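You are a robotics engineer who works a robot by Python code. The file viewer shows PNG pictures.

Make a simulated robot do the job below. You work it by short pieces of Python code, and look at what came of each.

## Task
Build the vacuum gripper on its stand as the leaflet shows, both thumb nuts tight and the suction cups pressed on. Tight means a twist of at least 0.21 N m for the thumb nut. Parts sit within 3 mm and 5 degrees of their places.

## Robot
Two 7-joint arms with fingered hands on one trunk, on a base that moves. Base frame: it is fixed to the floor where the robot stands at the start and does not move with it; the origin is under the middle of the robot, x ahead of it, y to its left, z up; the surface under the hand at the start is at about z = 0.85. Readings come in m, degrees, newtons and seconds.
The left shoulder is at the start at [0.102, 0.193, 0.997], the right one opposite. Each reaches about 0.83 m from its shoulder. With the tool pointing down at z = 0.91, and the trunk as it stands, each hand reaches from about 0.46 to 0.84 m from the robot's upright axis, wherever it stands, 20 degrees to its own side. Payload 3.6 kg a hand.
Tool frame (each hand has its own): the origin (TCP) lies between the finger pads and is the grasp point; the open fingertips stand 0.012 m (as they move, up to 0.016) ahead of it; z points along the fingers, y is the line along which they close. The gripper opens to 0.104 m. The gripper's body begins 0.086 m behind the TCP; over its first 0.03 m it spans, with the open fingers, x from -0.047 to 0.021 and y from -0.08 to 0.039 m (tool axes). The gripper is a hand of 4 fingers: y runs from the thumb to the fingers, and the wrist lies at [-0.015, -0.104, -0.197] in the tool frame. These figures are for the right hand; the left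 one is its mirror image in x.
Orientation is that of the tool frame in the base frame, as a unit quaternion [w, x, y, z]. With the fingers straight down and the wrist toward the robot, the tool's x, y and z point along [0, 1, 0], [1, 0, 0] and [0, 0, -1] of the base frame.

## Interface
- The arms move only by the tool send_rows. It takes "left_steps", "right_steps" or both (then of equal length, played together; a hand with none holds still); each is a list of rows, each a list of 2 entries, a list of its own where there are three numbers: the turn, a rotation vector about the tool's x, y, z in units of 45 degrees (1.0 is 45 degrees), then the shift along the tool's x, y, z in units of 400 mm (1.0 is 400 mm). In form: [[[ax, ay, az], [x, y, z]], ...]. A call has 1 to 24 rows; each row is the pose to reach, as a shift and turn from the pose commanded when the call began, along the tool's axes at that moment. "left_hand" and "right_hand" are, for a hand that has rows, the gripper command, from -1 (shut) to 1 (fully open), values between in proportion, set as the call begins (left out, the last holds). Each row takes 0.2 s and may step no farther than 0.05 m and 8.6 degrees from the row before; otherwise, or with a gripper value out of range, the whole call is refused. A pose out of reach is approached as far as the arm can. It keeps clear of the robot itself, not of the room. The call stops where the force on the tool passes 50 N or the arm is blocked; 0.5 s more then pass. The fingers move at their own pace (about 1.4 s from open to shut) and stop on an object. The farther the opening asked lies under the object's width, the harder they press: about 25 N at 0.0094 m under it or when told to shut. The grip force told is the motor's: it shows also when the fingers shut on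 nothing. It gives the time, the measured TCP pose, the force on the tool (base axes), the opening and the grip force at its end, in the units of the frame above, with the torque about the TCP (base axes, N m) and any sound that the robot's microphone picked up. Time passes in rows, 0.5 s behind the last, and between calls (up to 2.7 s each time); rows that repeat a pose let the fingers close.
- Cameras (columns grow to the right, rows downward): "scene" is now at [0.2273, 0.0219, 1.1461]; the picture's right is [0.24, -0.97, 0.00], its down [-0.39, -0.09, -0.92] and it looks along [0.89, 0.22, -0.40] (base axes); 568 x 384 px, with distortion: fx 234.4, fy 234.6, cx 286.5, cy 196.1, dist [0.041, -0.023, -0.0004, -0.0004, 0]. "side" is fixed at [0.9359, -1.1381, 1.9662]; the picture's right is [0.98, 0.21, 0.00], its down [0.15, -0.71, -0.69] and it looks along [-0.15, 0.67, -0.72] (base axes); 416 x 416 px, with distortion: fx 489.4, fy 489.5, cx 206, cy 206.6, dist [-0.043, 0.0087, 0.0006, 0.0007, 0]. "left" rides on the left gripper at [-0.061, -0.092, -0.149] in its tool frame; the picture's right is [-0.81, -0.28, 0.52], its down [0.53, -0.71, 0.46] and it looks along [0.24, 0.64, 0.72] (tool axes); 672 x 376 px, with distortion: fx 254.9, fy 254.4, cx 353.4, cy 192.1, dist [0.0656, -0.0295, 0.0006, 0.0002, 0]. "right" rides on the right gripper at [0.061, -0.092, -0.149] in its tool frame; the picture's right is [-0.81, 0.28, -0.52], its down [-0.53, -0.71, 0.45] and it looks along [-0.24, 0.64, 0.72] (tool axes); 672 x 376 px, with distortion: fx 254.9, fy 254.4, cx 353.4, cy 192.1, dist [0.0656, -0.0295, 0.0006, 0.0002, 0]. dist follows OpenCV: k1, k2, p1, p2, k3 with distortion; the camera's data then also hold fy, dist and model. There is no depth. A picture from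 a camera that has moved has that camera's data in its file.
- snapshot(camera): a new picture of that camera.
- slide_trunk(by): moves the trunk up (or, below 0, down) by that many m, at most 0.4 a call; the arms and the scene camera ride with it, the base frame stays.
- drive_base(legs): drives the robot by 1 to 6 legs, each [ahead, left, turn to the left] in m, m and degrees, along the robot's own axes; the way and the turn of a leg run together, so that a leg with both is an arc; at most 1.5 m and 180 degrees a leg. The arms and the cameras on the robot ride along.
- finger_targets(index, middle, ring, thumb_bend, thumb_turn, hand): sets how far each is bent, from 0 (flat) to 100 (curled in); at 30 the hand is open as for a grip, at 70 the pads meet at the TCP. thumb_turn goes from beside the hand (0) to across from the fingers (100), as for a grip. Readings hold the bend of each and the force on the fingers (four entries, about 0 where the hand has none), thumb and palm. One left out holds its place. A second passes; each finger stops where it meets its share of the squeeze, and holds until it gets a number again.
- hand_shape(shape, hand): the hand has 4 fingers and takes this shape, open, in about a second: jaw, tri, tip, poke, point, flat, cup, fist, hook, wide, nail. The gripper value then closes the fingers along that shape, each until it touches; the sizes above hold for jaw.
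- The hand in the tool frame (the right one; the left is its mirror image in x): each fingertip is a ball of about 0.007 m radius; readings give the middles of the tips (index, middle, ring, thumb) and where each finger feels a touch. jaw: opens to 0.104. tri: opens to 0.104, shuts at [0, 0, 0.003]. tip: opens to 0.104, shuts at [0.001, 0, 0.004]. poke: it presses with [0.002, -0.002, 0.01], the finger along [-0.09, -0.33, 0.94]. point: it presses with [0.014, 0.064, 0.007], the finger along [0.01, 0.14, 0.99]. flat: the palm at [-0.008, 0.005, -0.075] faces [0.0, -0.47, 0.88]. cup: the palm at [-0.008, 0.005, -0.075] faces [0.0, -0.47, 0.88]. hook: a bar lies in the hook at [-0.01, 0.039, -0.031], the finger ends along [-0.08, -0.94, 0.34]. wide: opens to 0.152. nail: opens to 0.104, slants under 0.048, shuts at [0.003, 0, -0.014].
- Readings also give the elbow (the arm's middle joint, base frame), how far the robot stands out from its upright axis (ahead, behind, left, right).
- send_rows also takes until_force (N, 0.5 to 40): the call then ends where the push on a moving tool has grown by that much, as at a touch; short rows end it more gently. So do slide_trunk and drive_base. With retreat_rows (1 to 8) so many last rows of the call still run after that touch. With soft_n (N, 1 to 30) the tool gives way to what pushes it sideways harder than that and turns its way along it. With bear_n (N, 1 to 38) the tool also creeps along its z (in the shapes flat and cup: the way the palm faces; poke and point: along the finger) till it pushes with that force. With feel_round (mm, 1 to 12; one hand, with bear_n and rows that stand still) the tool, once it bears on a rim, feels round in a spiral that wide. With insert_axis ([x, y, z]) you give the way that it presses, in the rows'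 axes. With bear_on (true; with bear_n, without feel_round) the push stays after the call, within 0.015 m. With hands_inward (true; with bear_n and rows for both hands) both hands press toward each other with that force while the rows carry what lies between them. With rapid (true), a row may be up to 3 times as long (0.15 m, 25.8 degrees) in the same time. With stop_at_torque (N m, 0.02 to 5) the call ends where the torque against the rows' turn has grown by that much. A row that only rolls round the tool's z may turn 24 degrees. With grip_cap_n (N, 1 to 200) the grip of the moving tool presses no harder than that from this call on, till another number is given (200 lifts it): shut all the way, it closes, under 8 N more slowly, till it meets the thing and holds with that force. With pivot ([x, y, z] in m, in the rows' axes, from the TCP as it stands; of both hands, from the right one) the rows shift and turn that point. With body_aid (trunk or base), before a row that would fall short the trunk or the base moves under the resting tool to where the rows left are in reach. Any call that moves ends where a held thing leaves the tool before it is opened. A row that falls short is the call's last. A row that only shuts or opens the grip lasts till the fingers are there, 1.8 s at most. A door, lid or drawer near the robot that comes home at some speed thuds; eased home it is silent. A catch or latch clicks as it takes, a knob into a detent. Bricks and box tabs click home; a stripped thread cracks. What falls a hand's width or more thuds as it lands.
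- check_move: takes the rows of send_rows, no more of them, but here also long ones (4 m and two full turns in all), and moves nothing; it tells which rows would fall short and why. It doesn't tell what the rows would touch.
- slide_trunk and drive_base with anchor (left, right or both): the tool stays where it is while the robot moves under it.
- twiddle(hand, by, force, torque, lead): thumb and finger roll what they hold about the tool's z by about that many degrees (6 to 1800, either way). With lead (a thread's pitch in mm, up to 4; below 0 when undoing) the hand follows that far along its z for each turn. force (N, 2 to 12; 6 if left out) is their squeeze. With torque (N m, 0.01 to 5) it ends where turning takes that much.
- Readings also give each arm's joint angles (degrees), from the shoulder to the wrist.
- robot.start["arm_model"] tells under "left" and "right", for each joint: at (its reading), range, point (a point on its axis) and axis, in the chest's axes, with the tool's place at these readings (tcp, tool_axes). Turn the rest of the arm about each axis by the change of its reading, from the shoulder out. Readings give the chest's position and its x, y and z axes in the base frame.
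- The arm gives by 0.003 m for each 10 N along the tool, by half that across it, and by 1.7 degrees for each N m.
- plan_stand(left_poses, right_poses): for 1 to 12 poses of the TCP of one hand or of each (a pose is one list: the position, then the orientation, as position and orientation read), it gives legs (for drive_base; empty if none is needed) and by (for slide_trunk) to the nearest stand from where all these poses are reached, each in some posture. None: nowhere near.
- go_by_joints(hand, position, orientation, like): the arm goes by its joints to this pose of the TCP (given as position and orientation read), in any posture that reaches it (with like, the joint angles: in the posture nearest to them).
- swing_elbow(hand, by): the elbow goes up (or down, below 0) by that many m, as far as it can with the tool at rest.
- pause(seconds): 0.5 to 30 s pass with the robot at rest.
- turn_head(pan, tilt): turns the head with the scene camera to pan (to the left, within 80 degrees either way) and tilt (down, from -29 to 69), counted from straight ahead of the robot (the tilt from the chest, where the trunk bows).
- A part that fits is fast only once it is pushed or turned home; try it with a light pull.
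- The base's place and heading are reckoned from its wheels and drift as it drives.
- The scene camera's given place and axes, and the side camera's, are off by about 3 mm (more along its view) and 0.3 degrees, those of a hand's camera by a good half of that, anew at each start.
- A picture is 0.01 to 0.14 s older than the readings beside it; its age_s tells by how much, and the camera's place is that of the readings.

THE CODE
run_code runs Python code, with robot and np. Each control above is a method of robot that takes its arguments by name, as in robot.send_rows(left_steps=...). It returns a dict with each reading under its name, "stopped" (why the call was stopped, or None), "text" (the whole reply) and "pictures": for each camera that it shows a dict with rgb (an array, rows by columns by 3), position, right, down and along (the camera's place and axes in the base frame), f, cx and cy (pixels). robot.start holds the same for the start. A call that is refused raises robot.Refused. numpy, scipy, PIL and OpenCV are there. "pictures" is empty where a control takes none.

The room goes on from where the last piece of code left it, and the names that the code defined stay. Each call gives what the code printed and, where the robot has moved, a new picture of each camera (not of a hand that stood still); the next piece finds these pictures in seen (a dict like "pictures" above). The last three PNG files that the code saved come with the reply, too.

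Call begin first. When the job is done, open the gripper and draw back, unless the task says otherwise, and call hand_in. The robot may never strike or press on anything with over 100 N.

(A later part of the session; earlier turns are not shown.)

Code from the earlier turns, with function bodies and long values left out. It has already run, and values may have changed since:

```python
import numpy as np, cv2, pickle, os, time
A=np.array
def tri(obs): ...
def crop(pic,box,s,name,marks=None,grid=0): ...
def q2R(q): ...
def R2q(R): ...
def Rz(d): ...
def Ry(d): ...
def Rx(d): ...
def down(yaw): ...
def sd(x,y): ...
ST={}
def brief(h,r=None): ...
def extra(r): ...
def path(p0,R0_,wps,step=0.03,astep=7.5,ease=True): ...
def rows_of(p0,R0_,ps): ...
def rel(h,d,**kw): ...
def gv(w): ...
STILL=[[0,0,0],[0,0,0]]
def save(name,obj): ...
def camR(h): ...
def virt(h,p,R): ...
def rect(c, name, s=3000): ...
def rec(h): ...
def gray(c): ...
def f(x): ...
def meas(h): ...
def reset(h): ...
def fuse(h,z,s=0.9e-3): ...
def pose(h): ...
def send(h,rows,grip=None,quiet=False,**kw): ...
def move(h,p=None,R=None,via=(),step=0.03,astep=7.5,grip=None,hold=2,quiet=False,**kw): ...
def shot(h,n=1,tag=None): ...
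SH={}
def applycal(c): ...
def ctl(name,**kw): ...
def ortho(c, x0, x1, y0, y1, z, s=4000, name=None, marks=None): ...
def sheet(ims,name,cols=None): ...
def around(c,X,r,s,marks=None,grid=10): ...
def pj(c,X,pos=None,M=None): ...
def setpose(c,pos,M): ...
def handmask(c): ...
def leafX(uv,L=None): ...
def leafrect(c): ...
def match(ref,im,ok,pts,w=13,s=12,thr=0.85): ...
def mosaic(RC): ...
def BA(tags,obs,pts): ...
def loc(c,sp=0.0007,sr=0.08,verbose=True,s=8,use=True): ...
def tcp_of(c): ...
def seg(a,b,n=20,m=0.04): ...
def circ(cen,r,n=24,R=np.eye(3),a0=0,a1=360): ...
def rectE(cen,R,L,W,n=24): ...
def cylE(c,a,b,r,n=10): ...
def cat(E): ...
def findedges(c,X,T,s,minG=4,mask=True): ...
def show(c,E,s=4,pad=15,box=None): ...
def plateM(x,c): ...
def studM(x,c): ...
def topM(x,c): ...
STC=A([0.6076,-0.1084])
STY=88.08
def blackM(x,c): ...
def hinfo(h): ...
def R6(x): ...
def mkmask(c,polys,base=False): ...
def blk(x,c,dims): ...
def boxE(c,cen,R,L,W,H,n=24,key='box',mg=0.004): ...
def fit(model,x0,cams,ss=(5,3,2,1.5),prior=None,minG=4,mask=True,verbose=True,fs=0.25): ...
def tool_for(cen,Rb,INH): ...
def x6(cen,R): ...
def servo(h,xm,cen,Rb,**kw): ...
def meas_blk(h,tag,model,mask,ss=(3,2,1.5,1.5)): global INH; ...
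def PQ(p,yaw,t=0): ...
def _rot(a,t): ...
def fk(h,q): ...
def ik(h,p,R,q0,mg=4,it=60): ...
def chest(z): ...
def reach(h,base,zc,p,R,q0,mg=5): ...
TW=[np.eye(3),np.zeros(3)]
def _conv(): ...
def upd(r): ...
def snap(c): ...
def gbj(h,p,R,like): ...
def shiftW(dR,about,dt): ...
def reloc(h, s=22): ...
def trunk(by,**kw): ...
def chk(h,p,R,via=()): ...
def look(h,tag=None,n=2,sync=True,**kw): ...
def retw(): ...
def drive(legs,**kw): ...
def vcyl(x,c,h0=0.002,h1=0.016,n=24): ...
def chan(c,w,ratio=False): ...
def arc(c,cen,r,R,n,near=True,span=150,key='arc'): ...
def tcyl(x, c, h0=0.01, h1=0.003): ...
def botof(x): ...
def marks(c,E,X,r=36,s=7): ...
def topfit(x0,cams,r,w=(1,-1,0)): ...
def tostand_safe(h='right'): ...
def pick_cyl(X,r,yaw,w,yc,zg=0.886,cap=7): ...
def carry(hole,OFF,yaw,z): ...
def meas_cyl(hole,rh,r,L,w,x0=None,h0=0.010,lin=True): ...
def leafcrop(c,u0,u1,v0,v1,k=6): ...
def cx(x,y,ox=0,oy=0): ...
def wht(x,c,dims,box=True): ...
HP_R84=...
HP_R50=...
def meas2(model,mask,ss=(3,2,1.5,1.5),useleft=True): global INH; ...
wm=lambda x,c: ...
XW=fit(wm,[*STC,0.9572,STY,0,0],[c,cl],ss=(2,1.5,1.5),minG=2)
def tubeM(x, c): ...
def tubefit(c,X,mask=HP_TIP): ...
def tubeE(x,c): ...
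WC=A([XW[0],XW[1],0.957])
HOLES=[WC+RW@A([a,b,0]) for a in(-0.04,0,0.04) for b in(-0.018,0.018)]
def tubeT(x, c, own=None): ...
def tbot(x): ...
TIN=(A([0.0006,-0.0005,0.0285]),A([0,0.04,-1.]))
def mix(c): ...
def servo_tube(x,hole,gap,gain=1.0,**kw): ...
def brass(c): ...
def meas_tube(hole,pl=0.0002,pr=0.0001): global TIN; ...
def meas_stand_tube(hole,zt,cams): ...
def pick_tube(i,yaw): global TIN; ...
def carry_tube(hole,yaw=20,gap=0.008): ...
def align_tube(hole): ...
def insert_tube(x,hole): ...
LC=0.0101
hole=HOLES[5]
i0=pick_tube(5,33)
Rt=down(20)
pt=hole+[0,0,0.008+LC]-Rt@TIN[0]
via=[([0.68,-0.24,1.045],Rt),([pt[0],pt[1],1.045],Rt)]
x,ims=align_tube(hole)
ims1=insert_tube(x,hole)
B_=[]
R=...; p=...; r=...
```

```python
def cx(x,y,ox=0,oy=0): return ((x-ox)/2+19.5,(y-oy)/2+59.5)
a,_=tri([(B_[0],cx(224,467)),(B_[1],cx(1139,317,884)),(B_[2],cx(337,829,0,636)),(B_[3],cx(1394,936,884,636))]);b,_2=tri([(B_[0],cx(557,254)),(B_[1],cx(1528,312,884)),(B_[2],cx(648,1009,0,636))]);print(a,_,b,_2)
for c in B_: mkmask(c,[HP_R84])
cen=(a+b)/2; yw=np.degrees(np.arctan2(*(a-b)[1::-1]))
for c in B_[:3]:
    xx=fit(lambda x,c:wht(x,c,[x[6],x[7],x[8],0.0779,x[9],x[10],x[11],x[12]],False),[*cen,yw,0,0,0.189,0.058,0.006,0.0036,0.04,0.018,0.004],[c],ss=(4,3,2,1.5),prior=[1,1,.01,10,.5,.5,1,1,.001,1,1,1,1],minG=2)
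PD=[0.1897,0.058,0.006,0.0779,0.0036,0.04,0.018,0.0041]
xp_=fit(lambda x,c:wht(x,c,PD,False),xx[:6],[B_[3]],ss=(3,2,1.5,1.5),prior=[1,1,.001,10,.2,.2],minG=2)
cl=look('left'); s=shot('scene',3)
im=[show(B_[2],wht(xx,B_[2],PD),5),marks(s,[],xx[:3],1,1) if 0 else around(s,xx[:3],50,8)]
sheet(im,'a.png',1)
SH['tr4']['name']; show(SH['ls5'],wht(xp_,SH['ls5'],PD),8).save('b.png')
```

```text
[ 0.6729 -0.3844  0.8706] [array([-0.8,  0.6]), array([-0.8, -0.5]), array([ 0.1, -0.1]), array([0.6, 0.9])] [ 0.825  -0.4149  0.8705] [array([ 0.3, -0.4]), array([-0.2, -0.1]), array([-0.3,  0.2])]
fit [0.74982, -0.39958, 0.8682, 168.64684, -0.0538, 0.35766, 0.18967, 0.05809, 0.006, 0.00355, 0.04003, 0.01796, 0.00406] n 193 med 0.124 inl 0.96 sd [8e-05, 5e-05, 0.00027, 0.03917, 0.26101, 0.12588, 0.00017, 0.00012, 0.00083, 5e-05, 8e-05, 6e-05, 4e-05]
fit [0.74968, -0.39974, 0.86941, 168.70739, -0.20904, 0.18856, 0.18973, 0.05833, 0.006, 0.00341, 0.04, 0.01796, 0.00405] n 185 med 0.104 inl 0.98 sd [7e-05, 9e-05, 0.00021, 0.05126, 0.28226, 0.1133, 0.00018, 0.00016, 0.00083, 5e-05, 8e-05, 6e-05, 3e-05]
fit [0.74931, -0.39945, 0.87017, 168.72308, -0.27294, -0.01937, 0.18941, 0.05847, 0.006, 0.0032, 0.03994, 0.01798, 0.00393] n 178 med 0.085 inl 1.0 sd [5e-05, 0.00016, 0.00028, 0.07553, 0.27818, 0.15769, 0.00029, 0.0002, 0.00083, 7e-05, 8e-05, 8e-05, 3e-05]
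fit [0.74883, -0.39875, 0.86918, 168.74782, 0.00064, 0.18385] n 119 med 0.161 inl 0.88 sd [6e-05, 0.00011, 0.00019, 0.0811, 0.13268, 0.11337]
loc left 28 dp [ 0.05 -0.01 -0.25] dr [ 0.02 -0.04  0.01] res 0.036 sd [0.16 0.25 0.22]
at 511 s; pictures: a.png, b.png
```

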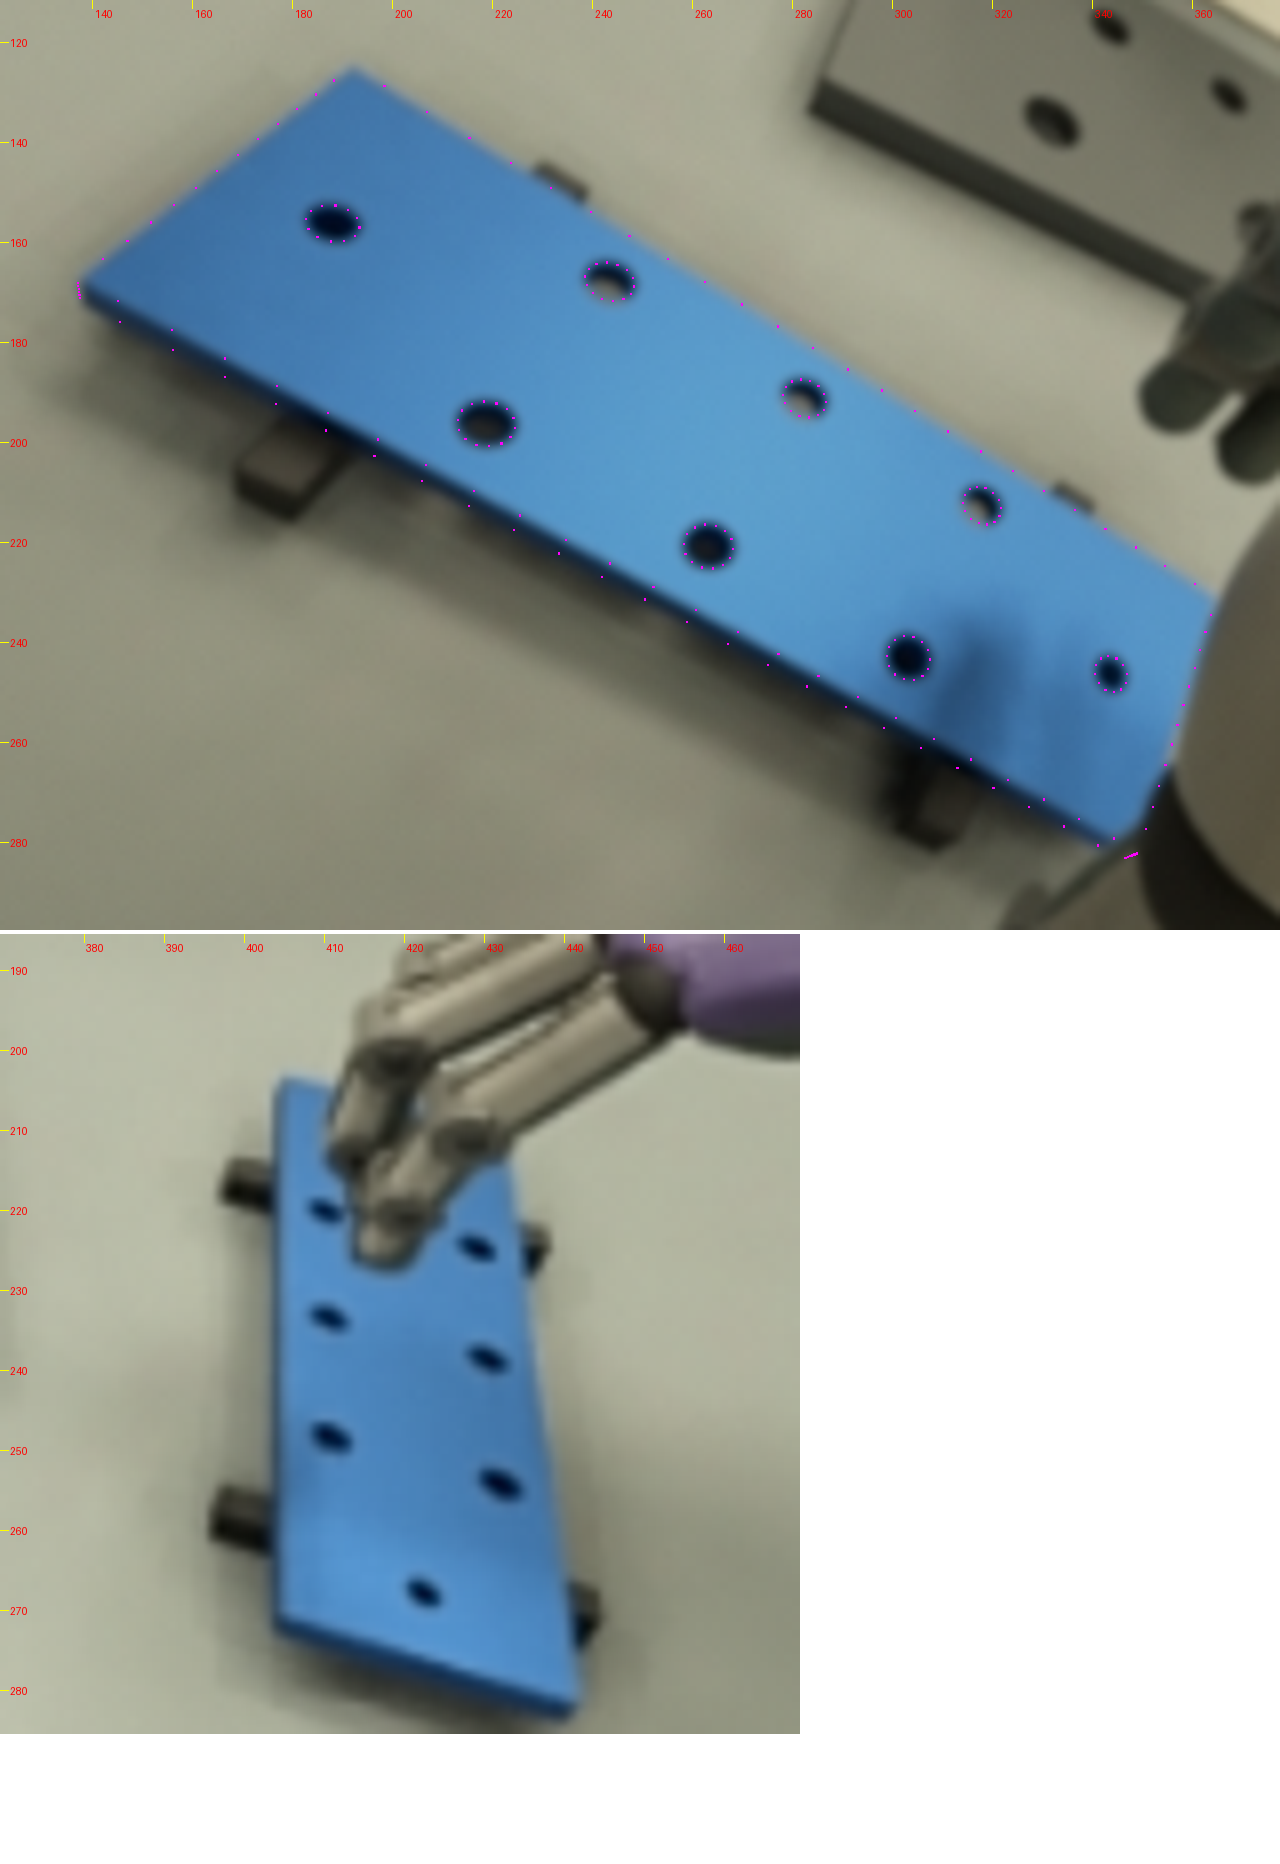

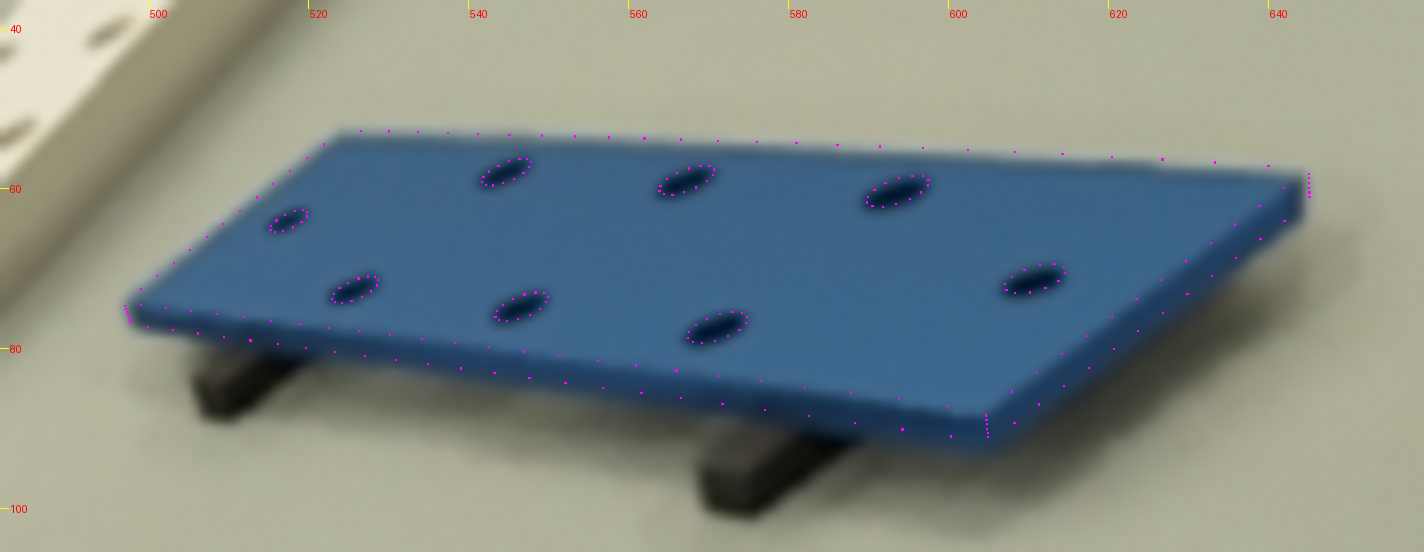

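```python
PD[2]=0.008
Rg=down(xp_[3]-90); pg=A([xp_[0],xp_[1],0.8695])+0.002*Rg[:,0]
move('right',pg+[0,0,0.03],Rg)
c=look('right'); mkmask(c,[HP_R84]); xq=fit(lambda x,c:wht(x,c,PD,False),xp_,[c],ss=(3,2,1.5,1.5),prior=[1,1,.001,10,.2,.2],minG=2)
pg=A([xq[0],xq[1],0.8695])+0.002*Rg[:,0]
r=move('right',pg,Rg,step=0.005,until_force=4); assert not r['stopped']
send('right',[STILL]*10,grip=-1,grip_cap_n=16); hinfo('right')
s1_=shot('scene',2)
rel('right',[0,0,0.02],step=0.003); hinfo('right')
c=shot('right',2,'bl5'); mkmask(c,[HP_R50])
pm=lambda x,c:wht(x,c,PD,False)
xx=fit(pm,xq+[0,0,0.02,-1,0,0],[c],ss=(4,3,2,1.5,1.5),minG=2)
p,R=c['tcp']; INH=(R.T@(xx[:3]-p),R.T@R6(xx)); print(INH)
s=shot('scene',2)
sheet([show(c,pm(xx,c),3),around(s,xx[:3],45,8)],'a.png')
```

```text
r t=512.1 p=[ 0.7468 -0.3985  0.8995] yaw=79.0 tilt=0.3 F=[-0.9, 0.6, 0.2] T=[0.01, 0.0, -0.01] w=0.0834 gf=0.1
   >> right joints allow a turn about the tool's z of: [210.0, -120.0]
loc right 19 dp [-0.01 -0.52 -0.56] dr [ 0.12 -0.05  0.07] res 0.073 sd [0.37 0.37 0.32]
fit [0.74937, -0.39876, 0.86885, 168.81743, 0.06777, 0.10679] n 135 med 0.146 inl 0.96 sd [4e-05, 7e-05, 0.00011, 0.05655, 0.11958, 0.0773]
r t=513.9 p=[ 0.7474 -0.3984  0.8696] yaw=78.6 tilt=0.5 F=[0.6, -0.3, 0.1] T=[0.01, -0.02, 0.03] w=0.0834 gf=0.1
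   >> right joints allow a turn about the tool's z of: [200.0, -130.0]
r t=517.1 p=[ 0.7474 -0.3984  0.8696] yaw=78.6 tilt=0.5 F=[0.9, -0.8, -0.3] T=[0.0, 0.0, -0.02] w=0.0512 gf=16.3
   >> right joints allow a turn about the tool's z of: [200.0, -130.0]
  tips [[0.0057, 0.0324, 0.0038], [-0.0109, 0.0323, 0.0036], [-0.0276, 0.0318, 0.0008], [0.0011, -0.0358, 0.003]] ff [8.8, 4.9, 2.1, 0.0, 15.9, 0.0] bend [51.0, 51.0, 51.0, 50.0, 100.0]
r t=519.0 p=[ 0.7475 -0.3985  0.8898] yaw=78.6 tilt=0.5 F=[-0.5, -0.4, -3.0] T=[0.05, -0.02, 0.03] w=0.051 gf=15.9
   >> right joints allow a turn about the tool's z of: [220.0, -130.0]
  tips [[0.0057, 0.0324, 0.0038], [-0.0109, 0.0323, 0.0036], [-0.0263, 0.0316, 0.0005], [0.0005, -0.0354, 0.0035]] ff [8.7, 4.9, 2.1, 0.0, 15.8, 0.0] bend [51.0, 51.0, 51.0, 50.0, 100.0]
fit [0.74978, -0.40156, 0.88786, 168.64974, -0.08338, 0.23668] n 119 med 0.11 inl 0.93 sd [3e-05, 6e-05, 9e-05, 0.04468, 0.1281, 0.07575]
(array([-0.0028, -0.0025,  0.002 ]), array([[ 1.    , -0.0001, -0.0091],
       [ 0.    , -1.    ,  0.0088],
       [-0.0091, -0.0088, -0.9999]]))
at 519 s; pictures: scene, right, side, a.png
```

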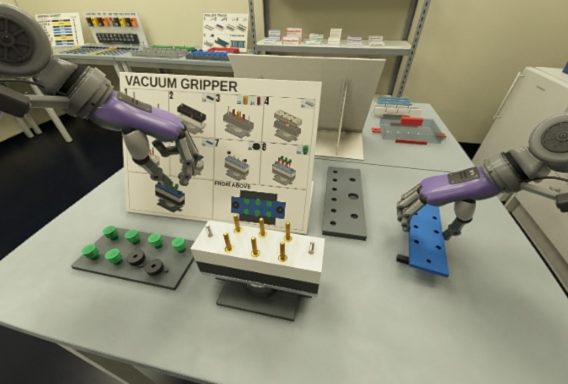

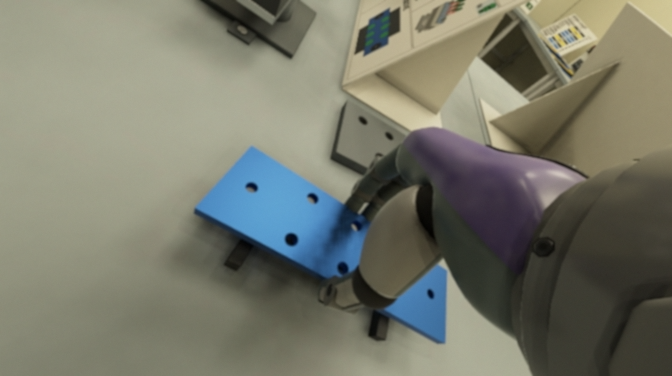

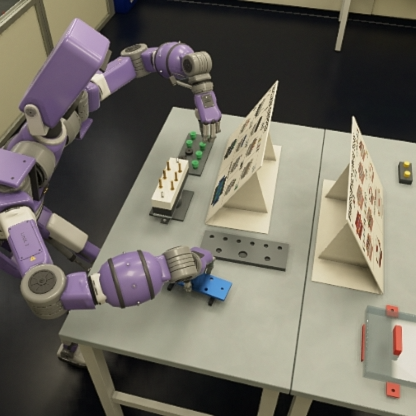

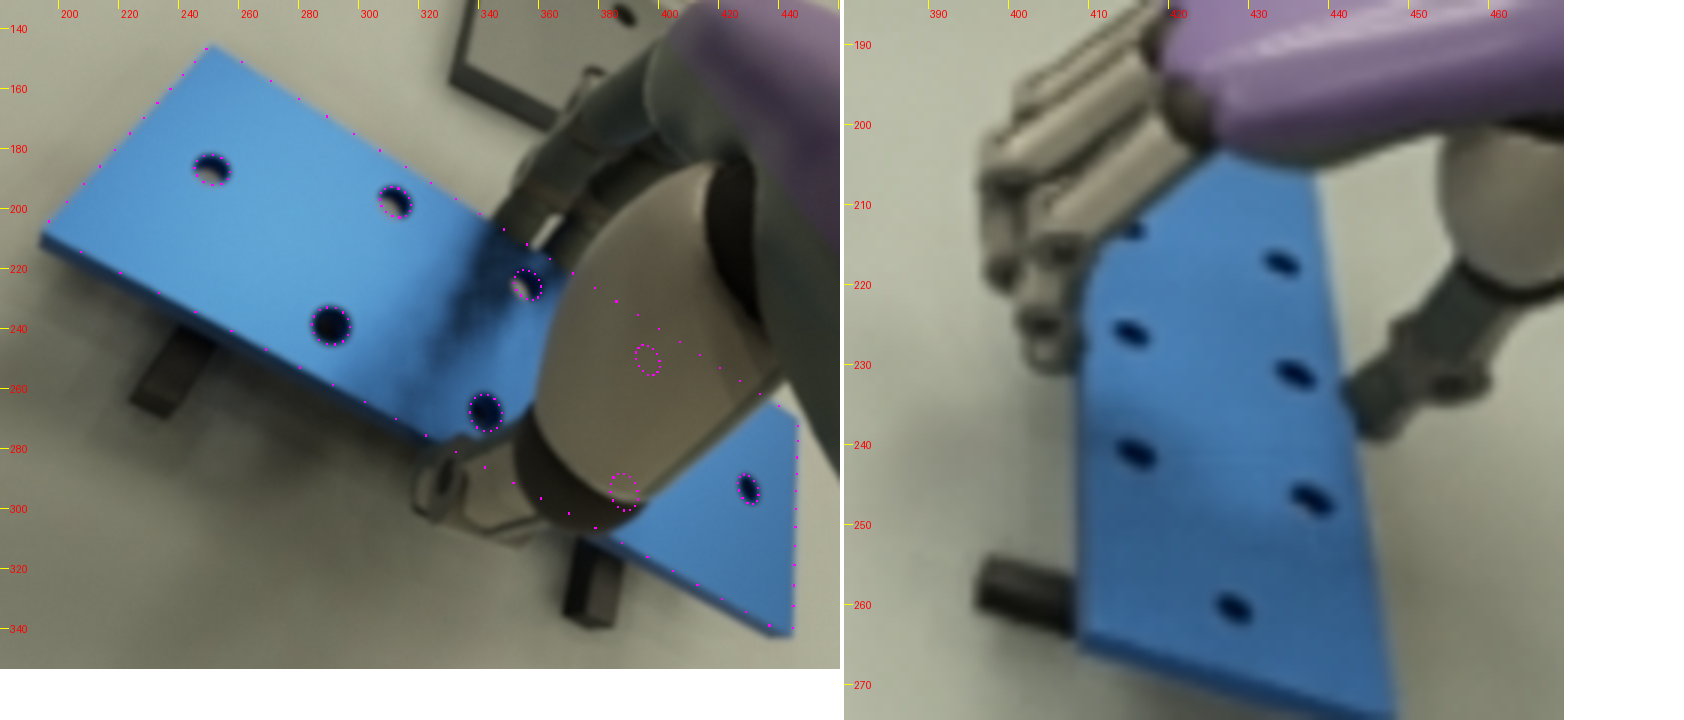

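```python
ctl('pause',seconds=6)
c=shot('right',2); mkmask(c,[HP_R50]); p,R=c['tcp']
xx=fit(pm,x6(p+R@INH[0],R@INH[1]),[c],ss=(3,2,1.5,1.5),minG=2); print(R.T@(xx[:3]-p),INH[0]); brief('right')
```

```text
fit [0.74958, -0.40157, 0.88785, 168.00957, -0.06549, -0.05673] n 120 med 0.095 inl 0.92 sd [3e-05, 6e-05, 9e-05, 0.04457, 0.12007, 0.07238]
[-0.0026 -0.0025  0.002 ] [-0.0028 -0.0025  0.002 ]
r t=525.0 p=[ 0.7475 -0.3986  0.8898] yaw=78.6 tilt=0.5 F=[0.4, -0.7, -2.1] T=[0.03, 0.02, 0.0] w=0.051 gf=16.2
at 525 s; pictures: scene, side
```

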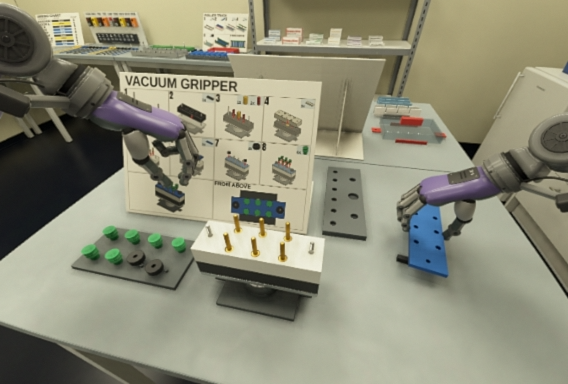

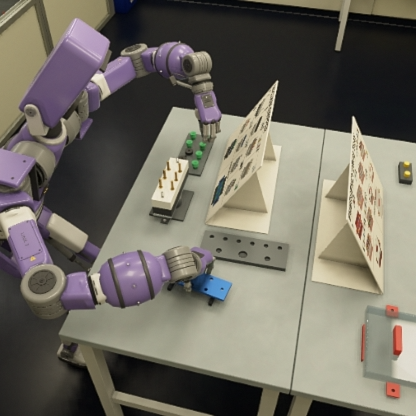

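```python
INH=(R.T@(xx[:3]-p),R.T@R6(xx))
rel('left',[0,0.03,0],quiet=True)
Rb=Rz(XW[3]); TC=WC[:2]+[0.0001,-0.0002]
pt,Rt=tool_for([*TC,0.989+0.008+0.010],Rb,INH); print(pt)
p,R=pose('right')
via=[([0.73,-0.41,0.94],R),([0.66,-0.39,0.99],Rt),([0.62,-0.33,1.028],Rt),([pt[0],pt[1],1.025],Rt)]
assert chk('right',pt,Rt,via=via)
move('right',pt,Rt,via=via,step=0.015,astep=4)
cams,xx=meas2(pm,HP_R50,ss=(4,3,2,1.5,1.5)); print(INH[0])
sheet([show(c,pm(xx,c),3) for c in cams],'a.png')
```

```text
[ 0.6104 -0.1059  1.009 ]
every row is in reach
r t=536.2 p=[ 0.6116 -0.1045  1.0069] yaw=-1.2 tilt=0.6 F=[-1.2, 0.4, -2.4] T=[0.02, 0.02, 0.0] w=0.0503 gf=15.8
   >> right joints allow a turn about the tool's z of: [100.0, -250.0]
fit [0.60861, -0.10799, 1.00614, 88.20398, 0.09643, -0.32189] n 233 med 0.144 inl 0.86 sd [3e-05, 3e-05, 4e-05, 0.03165, 0.03077, 0.09418]
[-0.0024 -0.0023  0.0023]
at 536 s; pictures: scene, right, left, side, a.png
```

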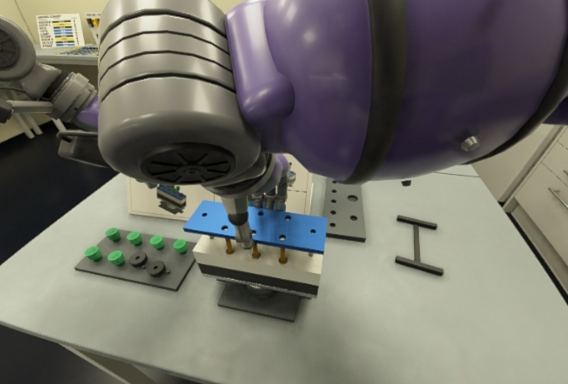

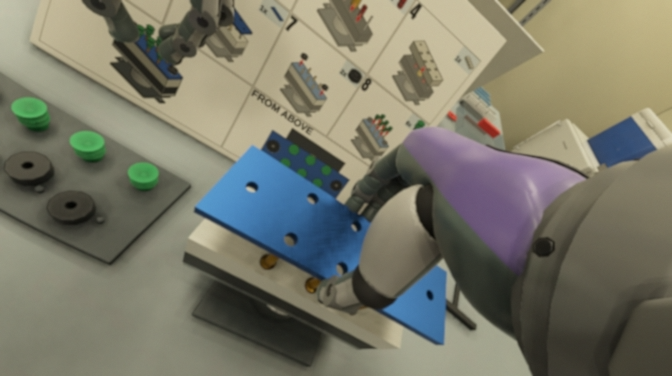

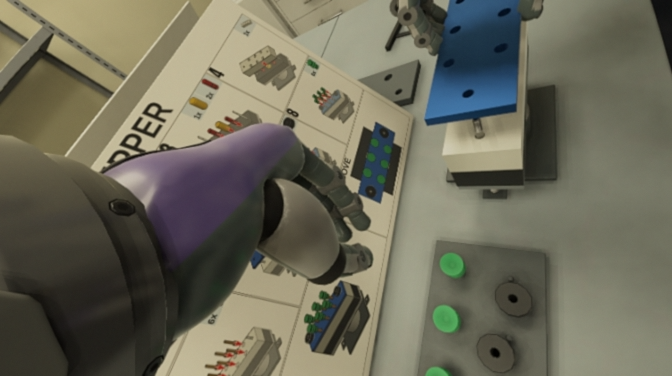

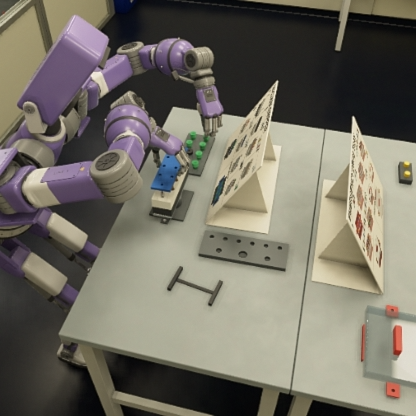

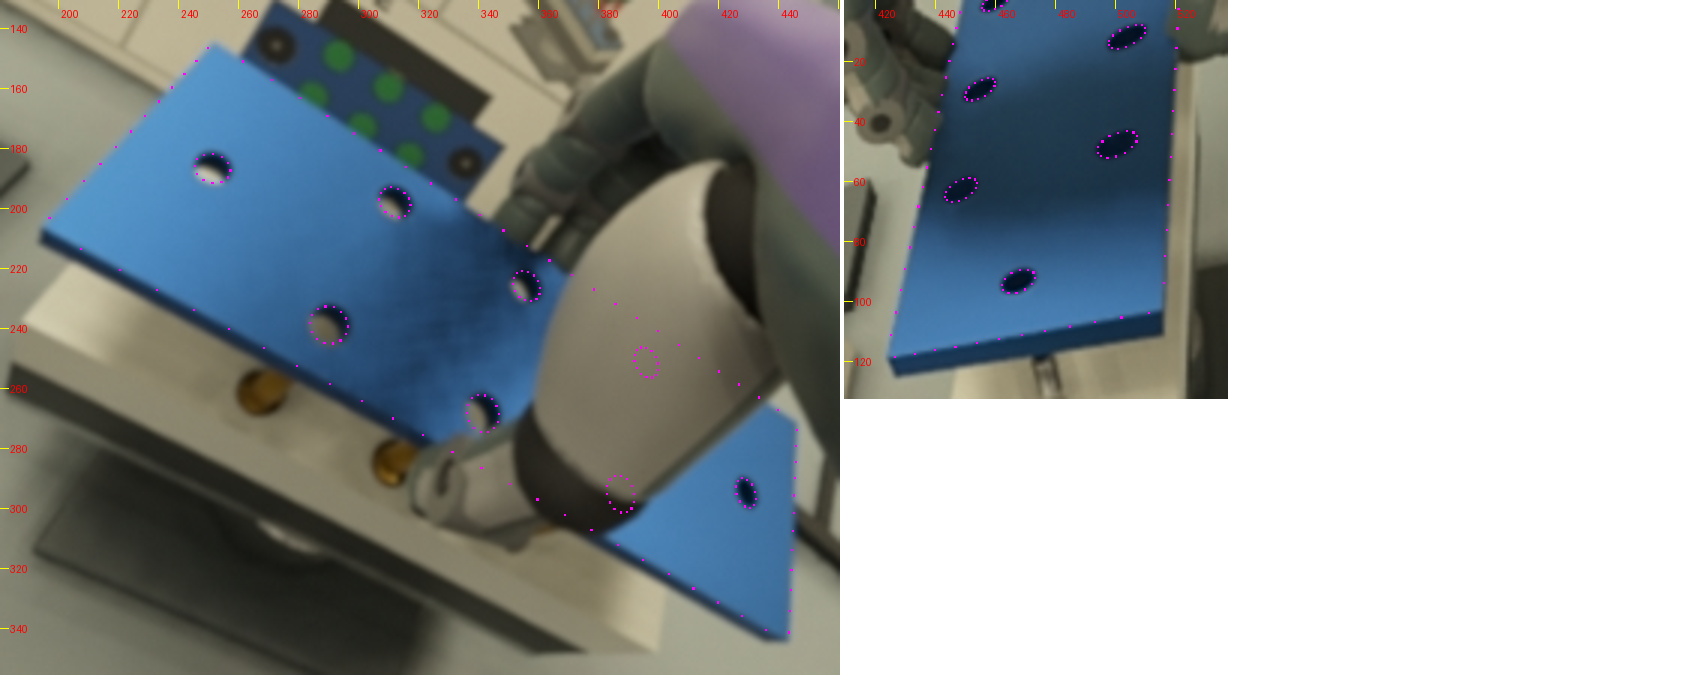

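```python
for it in range(4):
    servo('right',xx,[*TC,1.001],Rb,step=0.003,quiet=True)
    cams,xx=meas2(pm,HP_R50)
    err=np.linalg.norm(xx[:2]-TC)+np.radians(abs(xx[3]-XW[3]))*0.045; print('err',err)
    if err<0.0006: break
assert err<0.0009
r=rel('right',[0,0,-0.011],step=0.0007,until_force=3)
cams,xx=meas2(pm,HP_R50); print(INH[0])
sheet([show(c,pm(xx,c),3) for c in cams],'a.png')
```

```text
fit [0.60772, -0.10773, 1.00063, 88.15662, -0.01633, 0.26625] n 243 med 0.145 inl 0.9 sd [3e-05, 3e-05, 4e-05, 0.03135, 0.03284, 0.09823]
err 0.0007622375724730605
fit [0.60805, -0.10851, 1.00103, 87.63176, -0.00789, -0.05245] n 241 med 0.171 inl 0.86 sd [3e-05, 3e-05, 4e-05, 0.0329, 0.03291, 0.10182]
err 0.0005693649253216623
r t=541.6 p=[ 0.6103 -0.1061  0.9925] yaw=-1.9 tilt=0.5 F=[0.2, -0.2, -2.7] T=[0.0, -0.01, 0.0] w=0.0499 gf=16.4
   >> right joints allow a turn about the tool's z of: [100.0, -250.0]
fit [0.60754, -0.10836, 0.9901, 87.55641, -1.11922, 0.3527] n 191 med 0.167 inl 0.79 sd [4e-05, 4e-05, 5e-05, 0.03297, 0.03956, 0.122]
[-0.0021 -0.0022  0.0027]
at 542 s; pictures: scene, right, side, a.png
```

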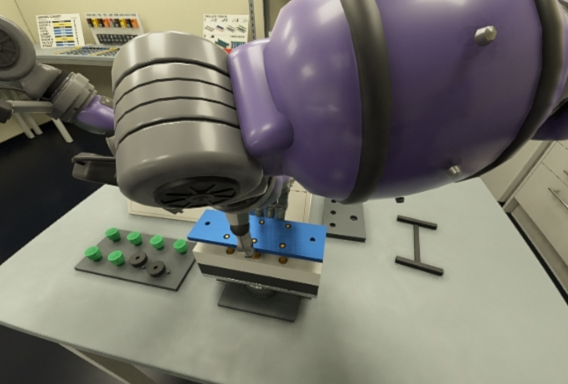

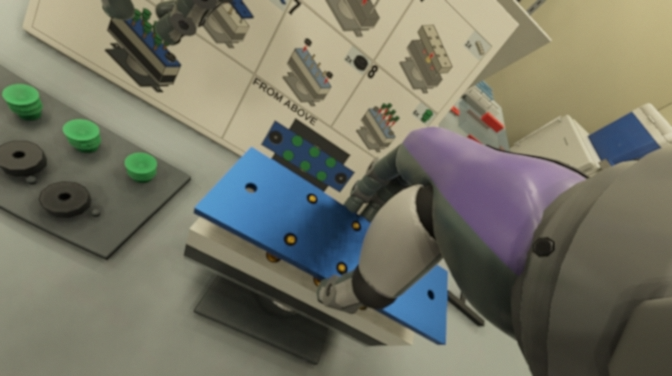

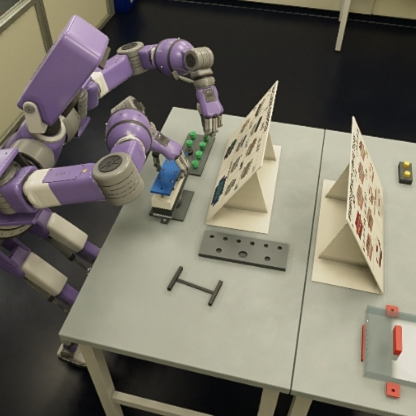

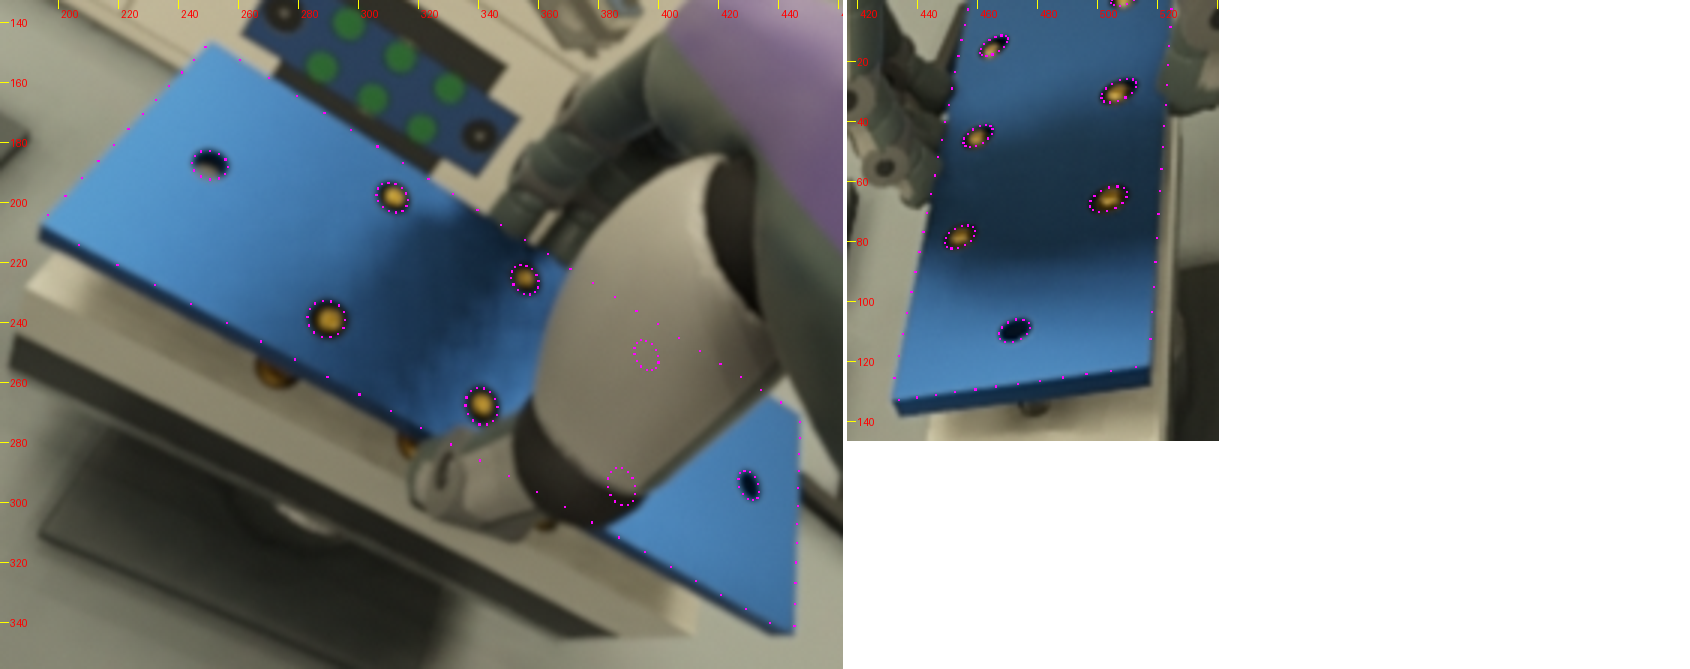

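```python
r=servo('right',xx,[*STC,0.9895],Rz(STY),step=0.001,until_force=4)
cams,xx=meas2(pm,HP_R50)
if not r['stopped']:
    r=servo('right',xx,[*STC,0.978],Rz(STY),step=0.0007,until_force=3)
    cams,xx=meas2(pm,HP_R50); print(INH[0])
if not r['stopped']:
    r=rel('right',[0,0,-0.017],step=0.0007,until_force=4)
    cams,xx=meas2(pm,HP_R50); print(INH[0])
sheet([show(c,wht(xx,c,PD),3) for c in cams],'a.png')
```

```text
r t=542.4 p=[ 0.6098 -0.1063  0.9922] yaw=-1.2 tilt=0.8 F=[0.8, 0.0, -1.9] T=[0.0, 0.06, 0.01] w=0.0499 gf=15.8
   >> right joints allow a turn about the tool's z of: [100.0, -250.0]
fit [0.60756, -0.1089, 0.98968, 88.11328, -0.10947, 0.15251] n 191 med 0.193 inl 0.82 sd [4e-05, 4e-05, 5e-05, 0.03532, 0.04347, 0.1246]
r t=546.4 p=[ 0.6099 -0.1062  0.9804] yaw=-1.2 tilt=0.8 F=[-0.1, -1.1, -3.0] T=[0.04, -0.03, -0.02] w=0.0504 gf=16.1
   >> right joints allow a turn about the tool's z of: [100.0, -250.0]
fit [0.60781, -0.10795, 0.97762, 87.62573, 1.17813, -0.38737] n 220 med 0.187 inl 0.87 sd [4e-05, 4e-05, 5e-05, 0.03289, 0.03288, 0.11218]
[-0.0024 -0.0022  0.0026]
r t=551.5 p=[ 0.6098 -0.1052  0.9678] yaw=-1.4 tilt=0.8 F=[-0.6, 0.3, -0.4] T=[0.03, -0.08, 0.0] w=0.0446 gf=15.9 STOP:stopped in row 23 (right hand): the force on the tool changed by as much as was asked; the commanded pose now lies on the row's line, as far along as the tool got
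   >> right joints allow a turn about the tool's z of: [80.0, -250.0] | stopped in row 23 (right hand): the force on the tool changed by as much as was asked; the commanded pose now lies on the row's line, as far along as the tool got
fit [0.60831, -0.10868, 0.96482, 88.18036, -0.09786, -0.01355] n 232 med 0.209 inl 0.88 sd [4e-05, 4e-05, 6e-05, 0.03753, 0.03962, 0.1139]
[-0.0025 -0.0017  0.0026]
at 552 s; pictures: scene, right, side, a.png
```

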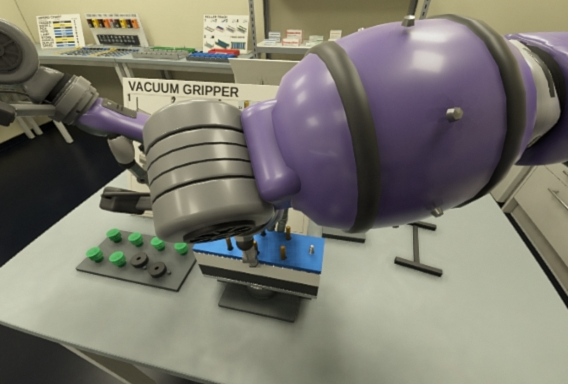

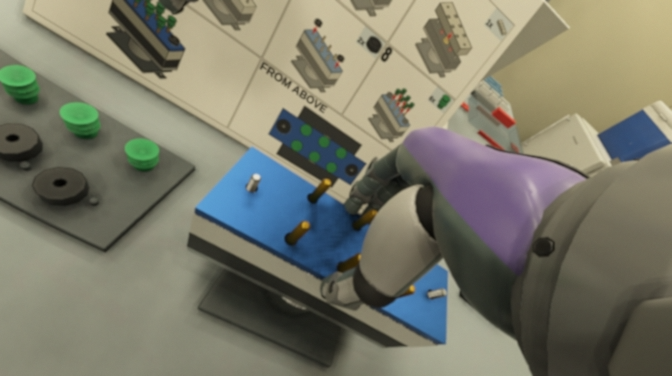

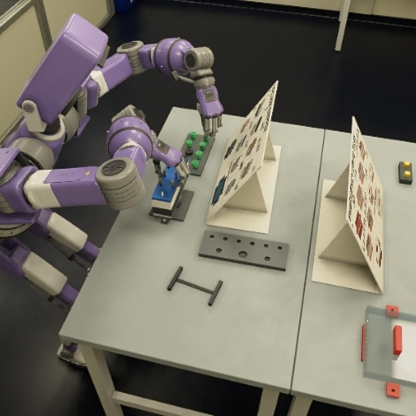

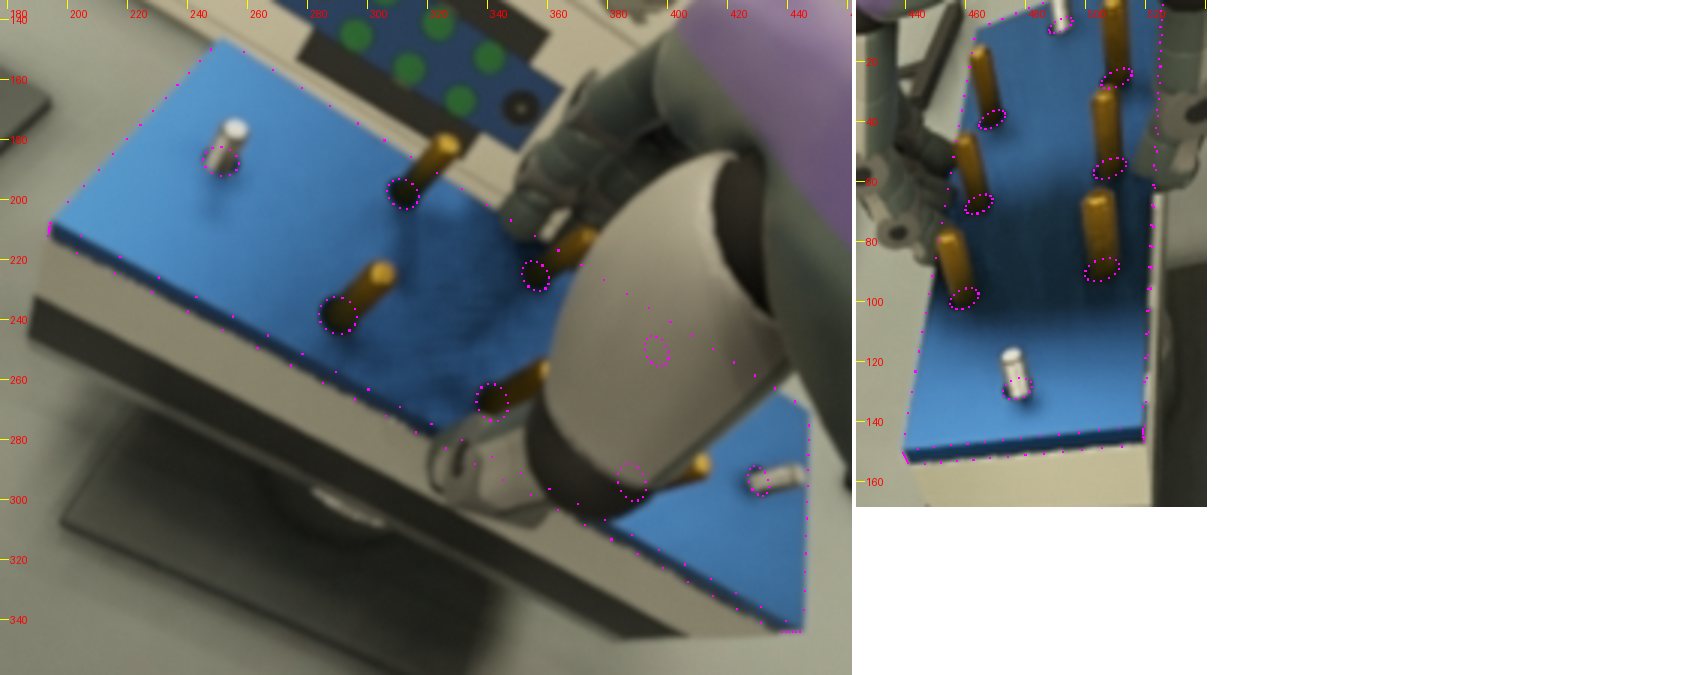

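```python
send('right',[STILL]*6,grip=gv(0.08),grip_cap_n=200)
rel('right',[0,0,0.07],step=0.006)
c=look('right'); mkmask(c,[HP_R84]); cl=look('left','n0'); mkmask(cl,[],True)
XP=fit(pm,[*STC,0.9648,STY,0,0],[c,cl],ss=(2,1.5,1.5),minG=2)
move('right',[0.62,-0.30,1.05],down(20))
cr=look('right','n1')
N1,_=tri([(SH['ls0'],(566,229)),(SH['st2'],(88,592-380)),(SH['st5'],(719-676,957-760))]);N2,_2=tri([(SH['ls0'],(500.5,242)),(SH['st2'],(48,554-380))]);print(N1,_,N2,_2)
def nutM(x,c):
    return [circ(x[:3],x[3],36),circ(x[:3],x[4],12),arc(c,A([x[0],x[1],x[2]-x[5]]),x[3],np.eye(3),14,True,120)]
cams=[SH[t] for t in['ls0','st2','st5','n0','bk9','st1']]+[cr]
for k in cams: mkmask(k,[],True)
XN=[fit(nutM,[*N,0.0135,0.003,0.012],cams,ss=(3,2,1.5,1.5),minG=2) for N in(N1,N2)]
sheet([marks(k,nutM(XN[0],k),XN[0][:3],32,6) for k in cams],'a.png',4)
```

```text
r t=553.9 p=[ 0.6101 -0.1062  0.9675] yaw=-1.2 tilt=0.8 F=[0.2, 0.7, 0.0] T=[0.02, 0.04, -0.01] w=0.0813 gf=0.1
   >> right joints allow a turn about the tool's z of: [80.0, -250.0]
r t=556.8 p=[ 0.6101 -0.1061  1.0373] yaw=-1.4 tilt=0.8 F=[-0.2, 0.0, 0.4] T=[-0.02, 0.02, -0.02] w=0.0813 gf=0.0
   >> right joints allow a turn about the tool's z of: [100.0, -240.0]
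loc right 62 dp [-0.45 -0.03 -0.37] dr [ 0.04  0.   -0.05] res 0.044 sd [0.21 0.24 0.25]
loc left 38 dp [-0.28  0.05 -0.08] dr [ 0.06  0.01 -0.01] res 0.038 sd [0.12 0.19 0.19]
fit [0.60841, -0.10828, 0.96482, 88.02488, -0.09917, 0.04819] n 253 med 0.205 inl 0.79 sd [4e-05, 4e-05, 7e-05, 0.03835, 0.04681, 0.1479]
r t=558.8 p=[ 0.6209 -0.2998  1.0496] yaw=20.2 tilt=0.1 F=[0.0, -0.3, 0.3] T=[-0.01, 0.03, 0.02] w=0.0813 gf=0.0
   >> right joints allow a turn about the tool's z of: [130.0, -220.0]
loc right 42 dp [-1.07  0.19  0.12] dr [0.16 0.01 0.1 ] res 0.046 sd [0.32 0.24 0.3 ]
[0.5927 0.0854 0.873 ] [array([0.5, 0.2]), array([-0.3, -0.8]), array([0.3, 0.6])] [0.6062 0.1306 0.8724] [array([0.2, 0.2]), array([ 0.3, -0.2])]
fit [0.59282, 0.08573, 0.87371, 0.01389, 0.00314, 0.01041] n 337 med 0.204 inl 0.85 sd [3e-05, 4e-05, 7e-05, 3e-05, 4e-05, 0.00012]
fit [0.60609, 0.1308, 0.8735, 0.01385, 0.00312, 0.0108] n 368 med 0.218 inl 0.82 sd [4e-05, 5e-05, 8e-05, 3e-05, 4e-05, 0.00012]
at 559 s; pictures: scene, right, side, a.png
```

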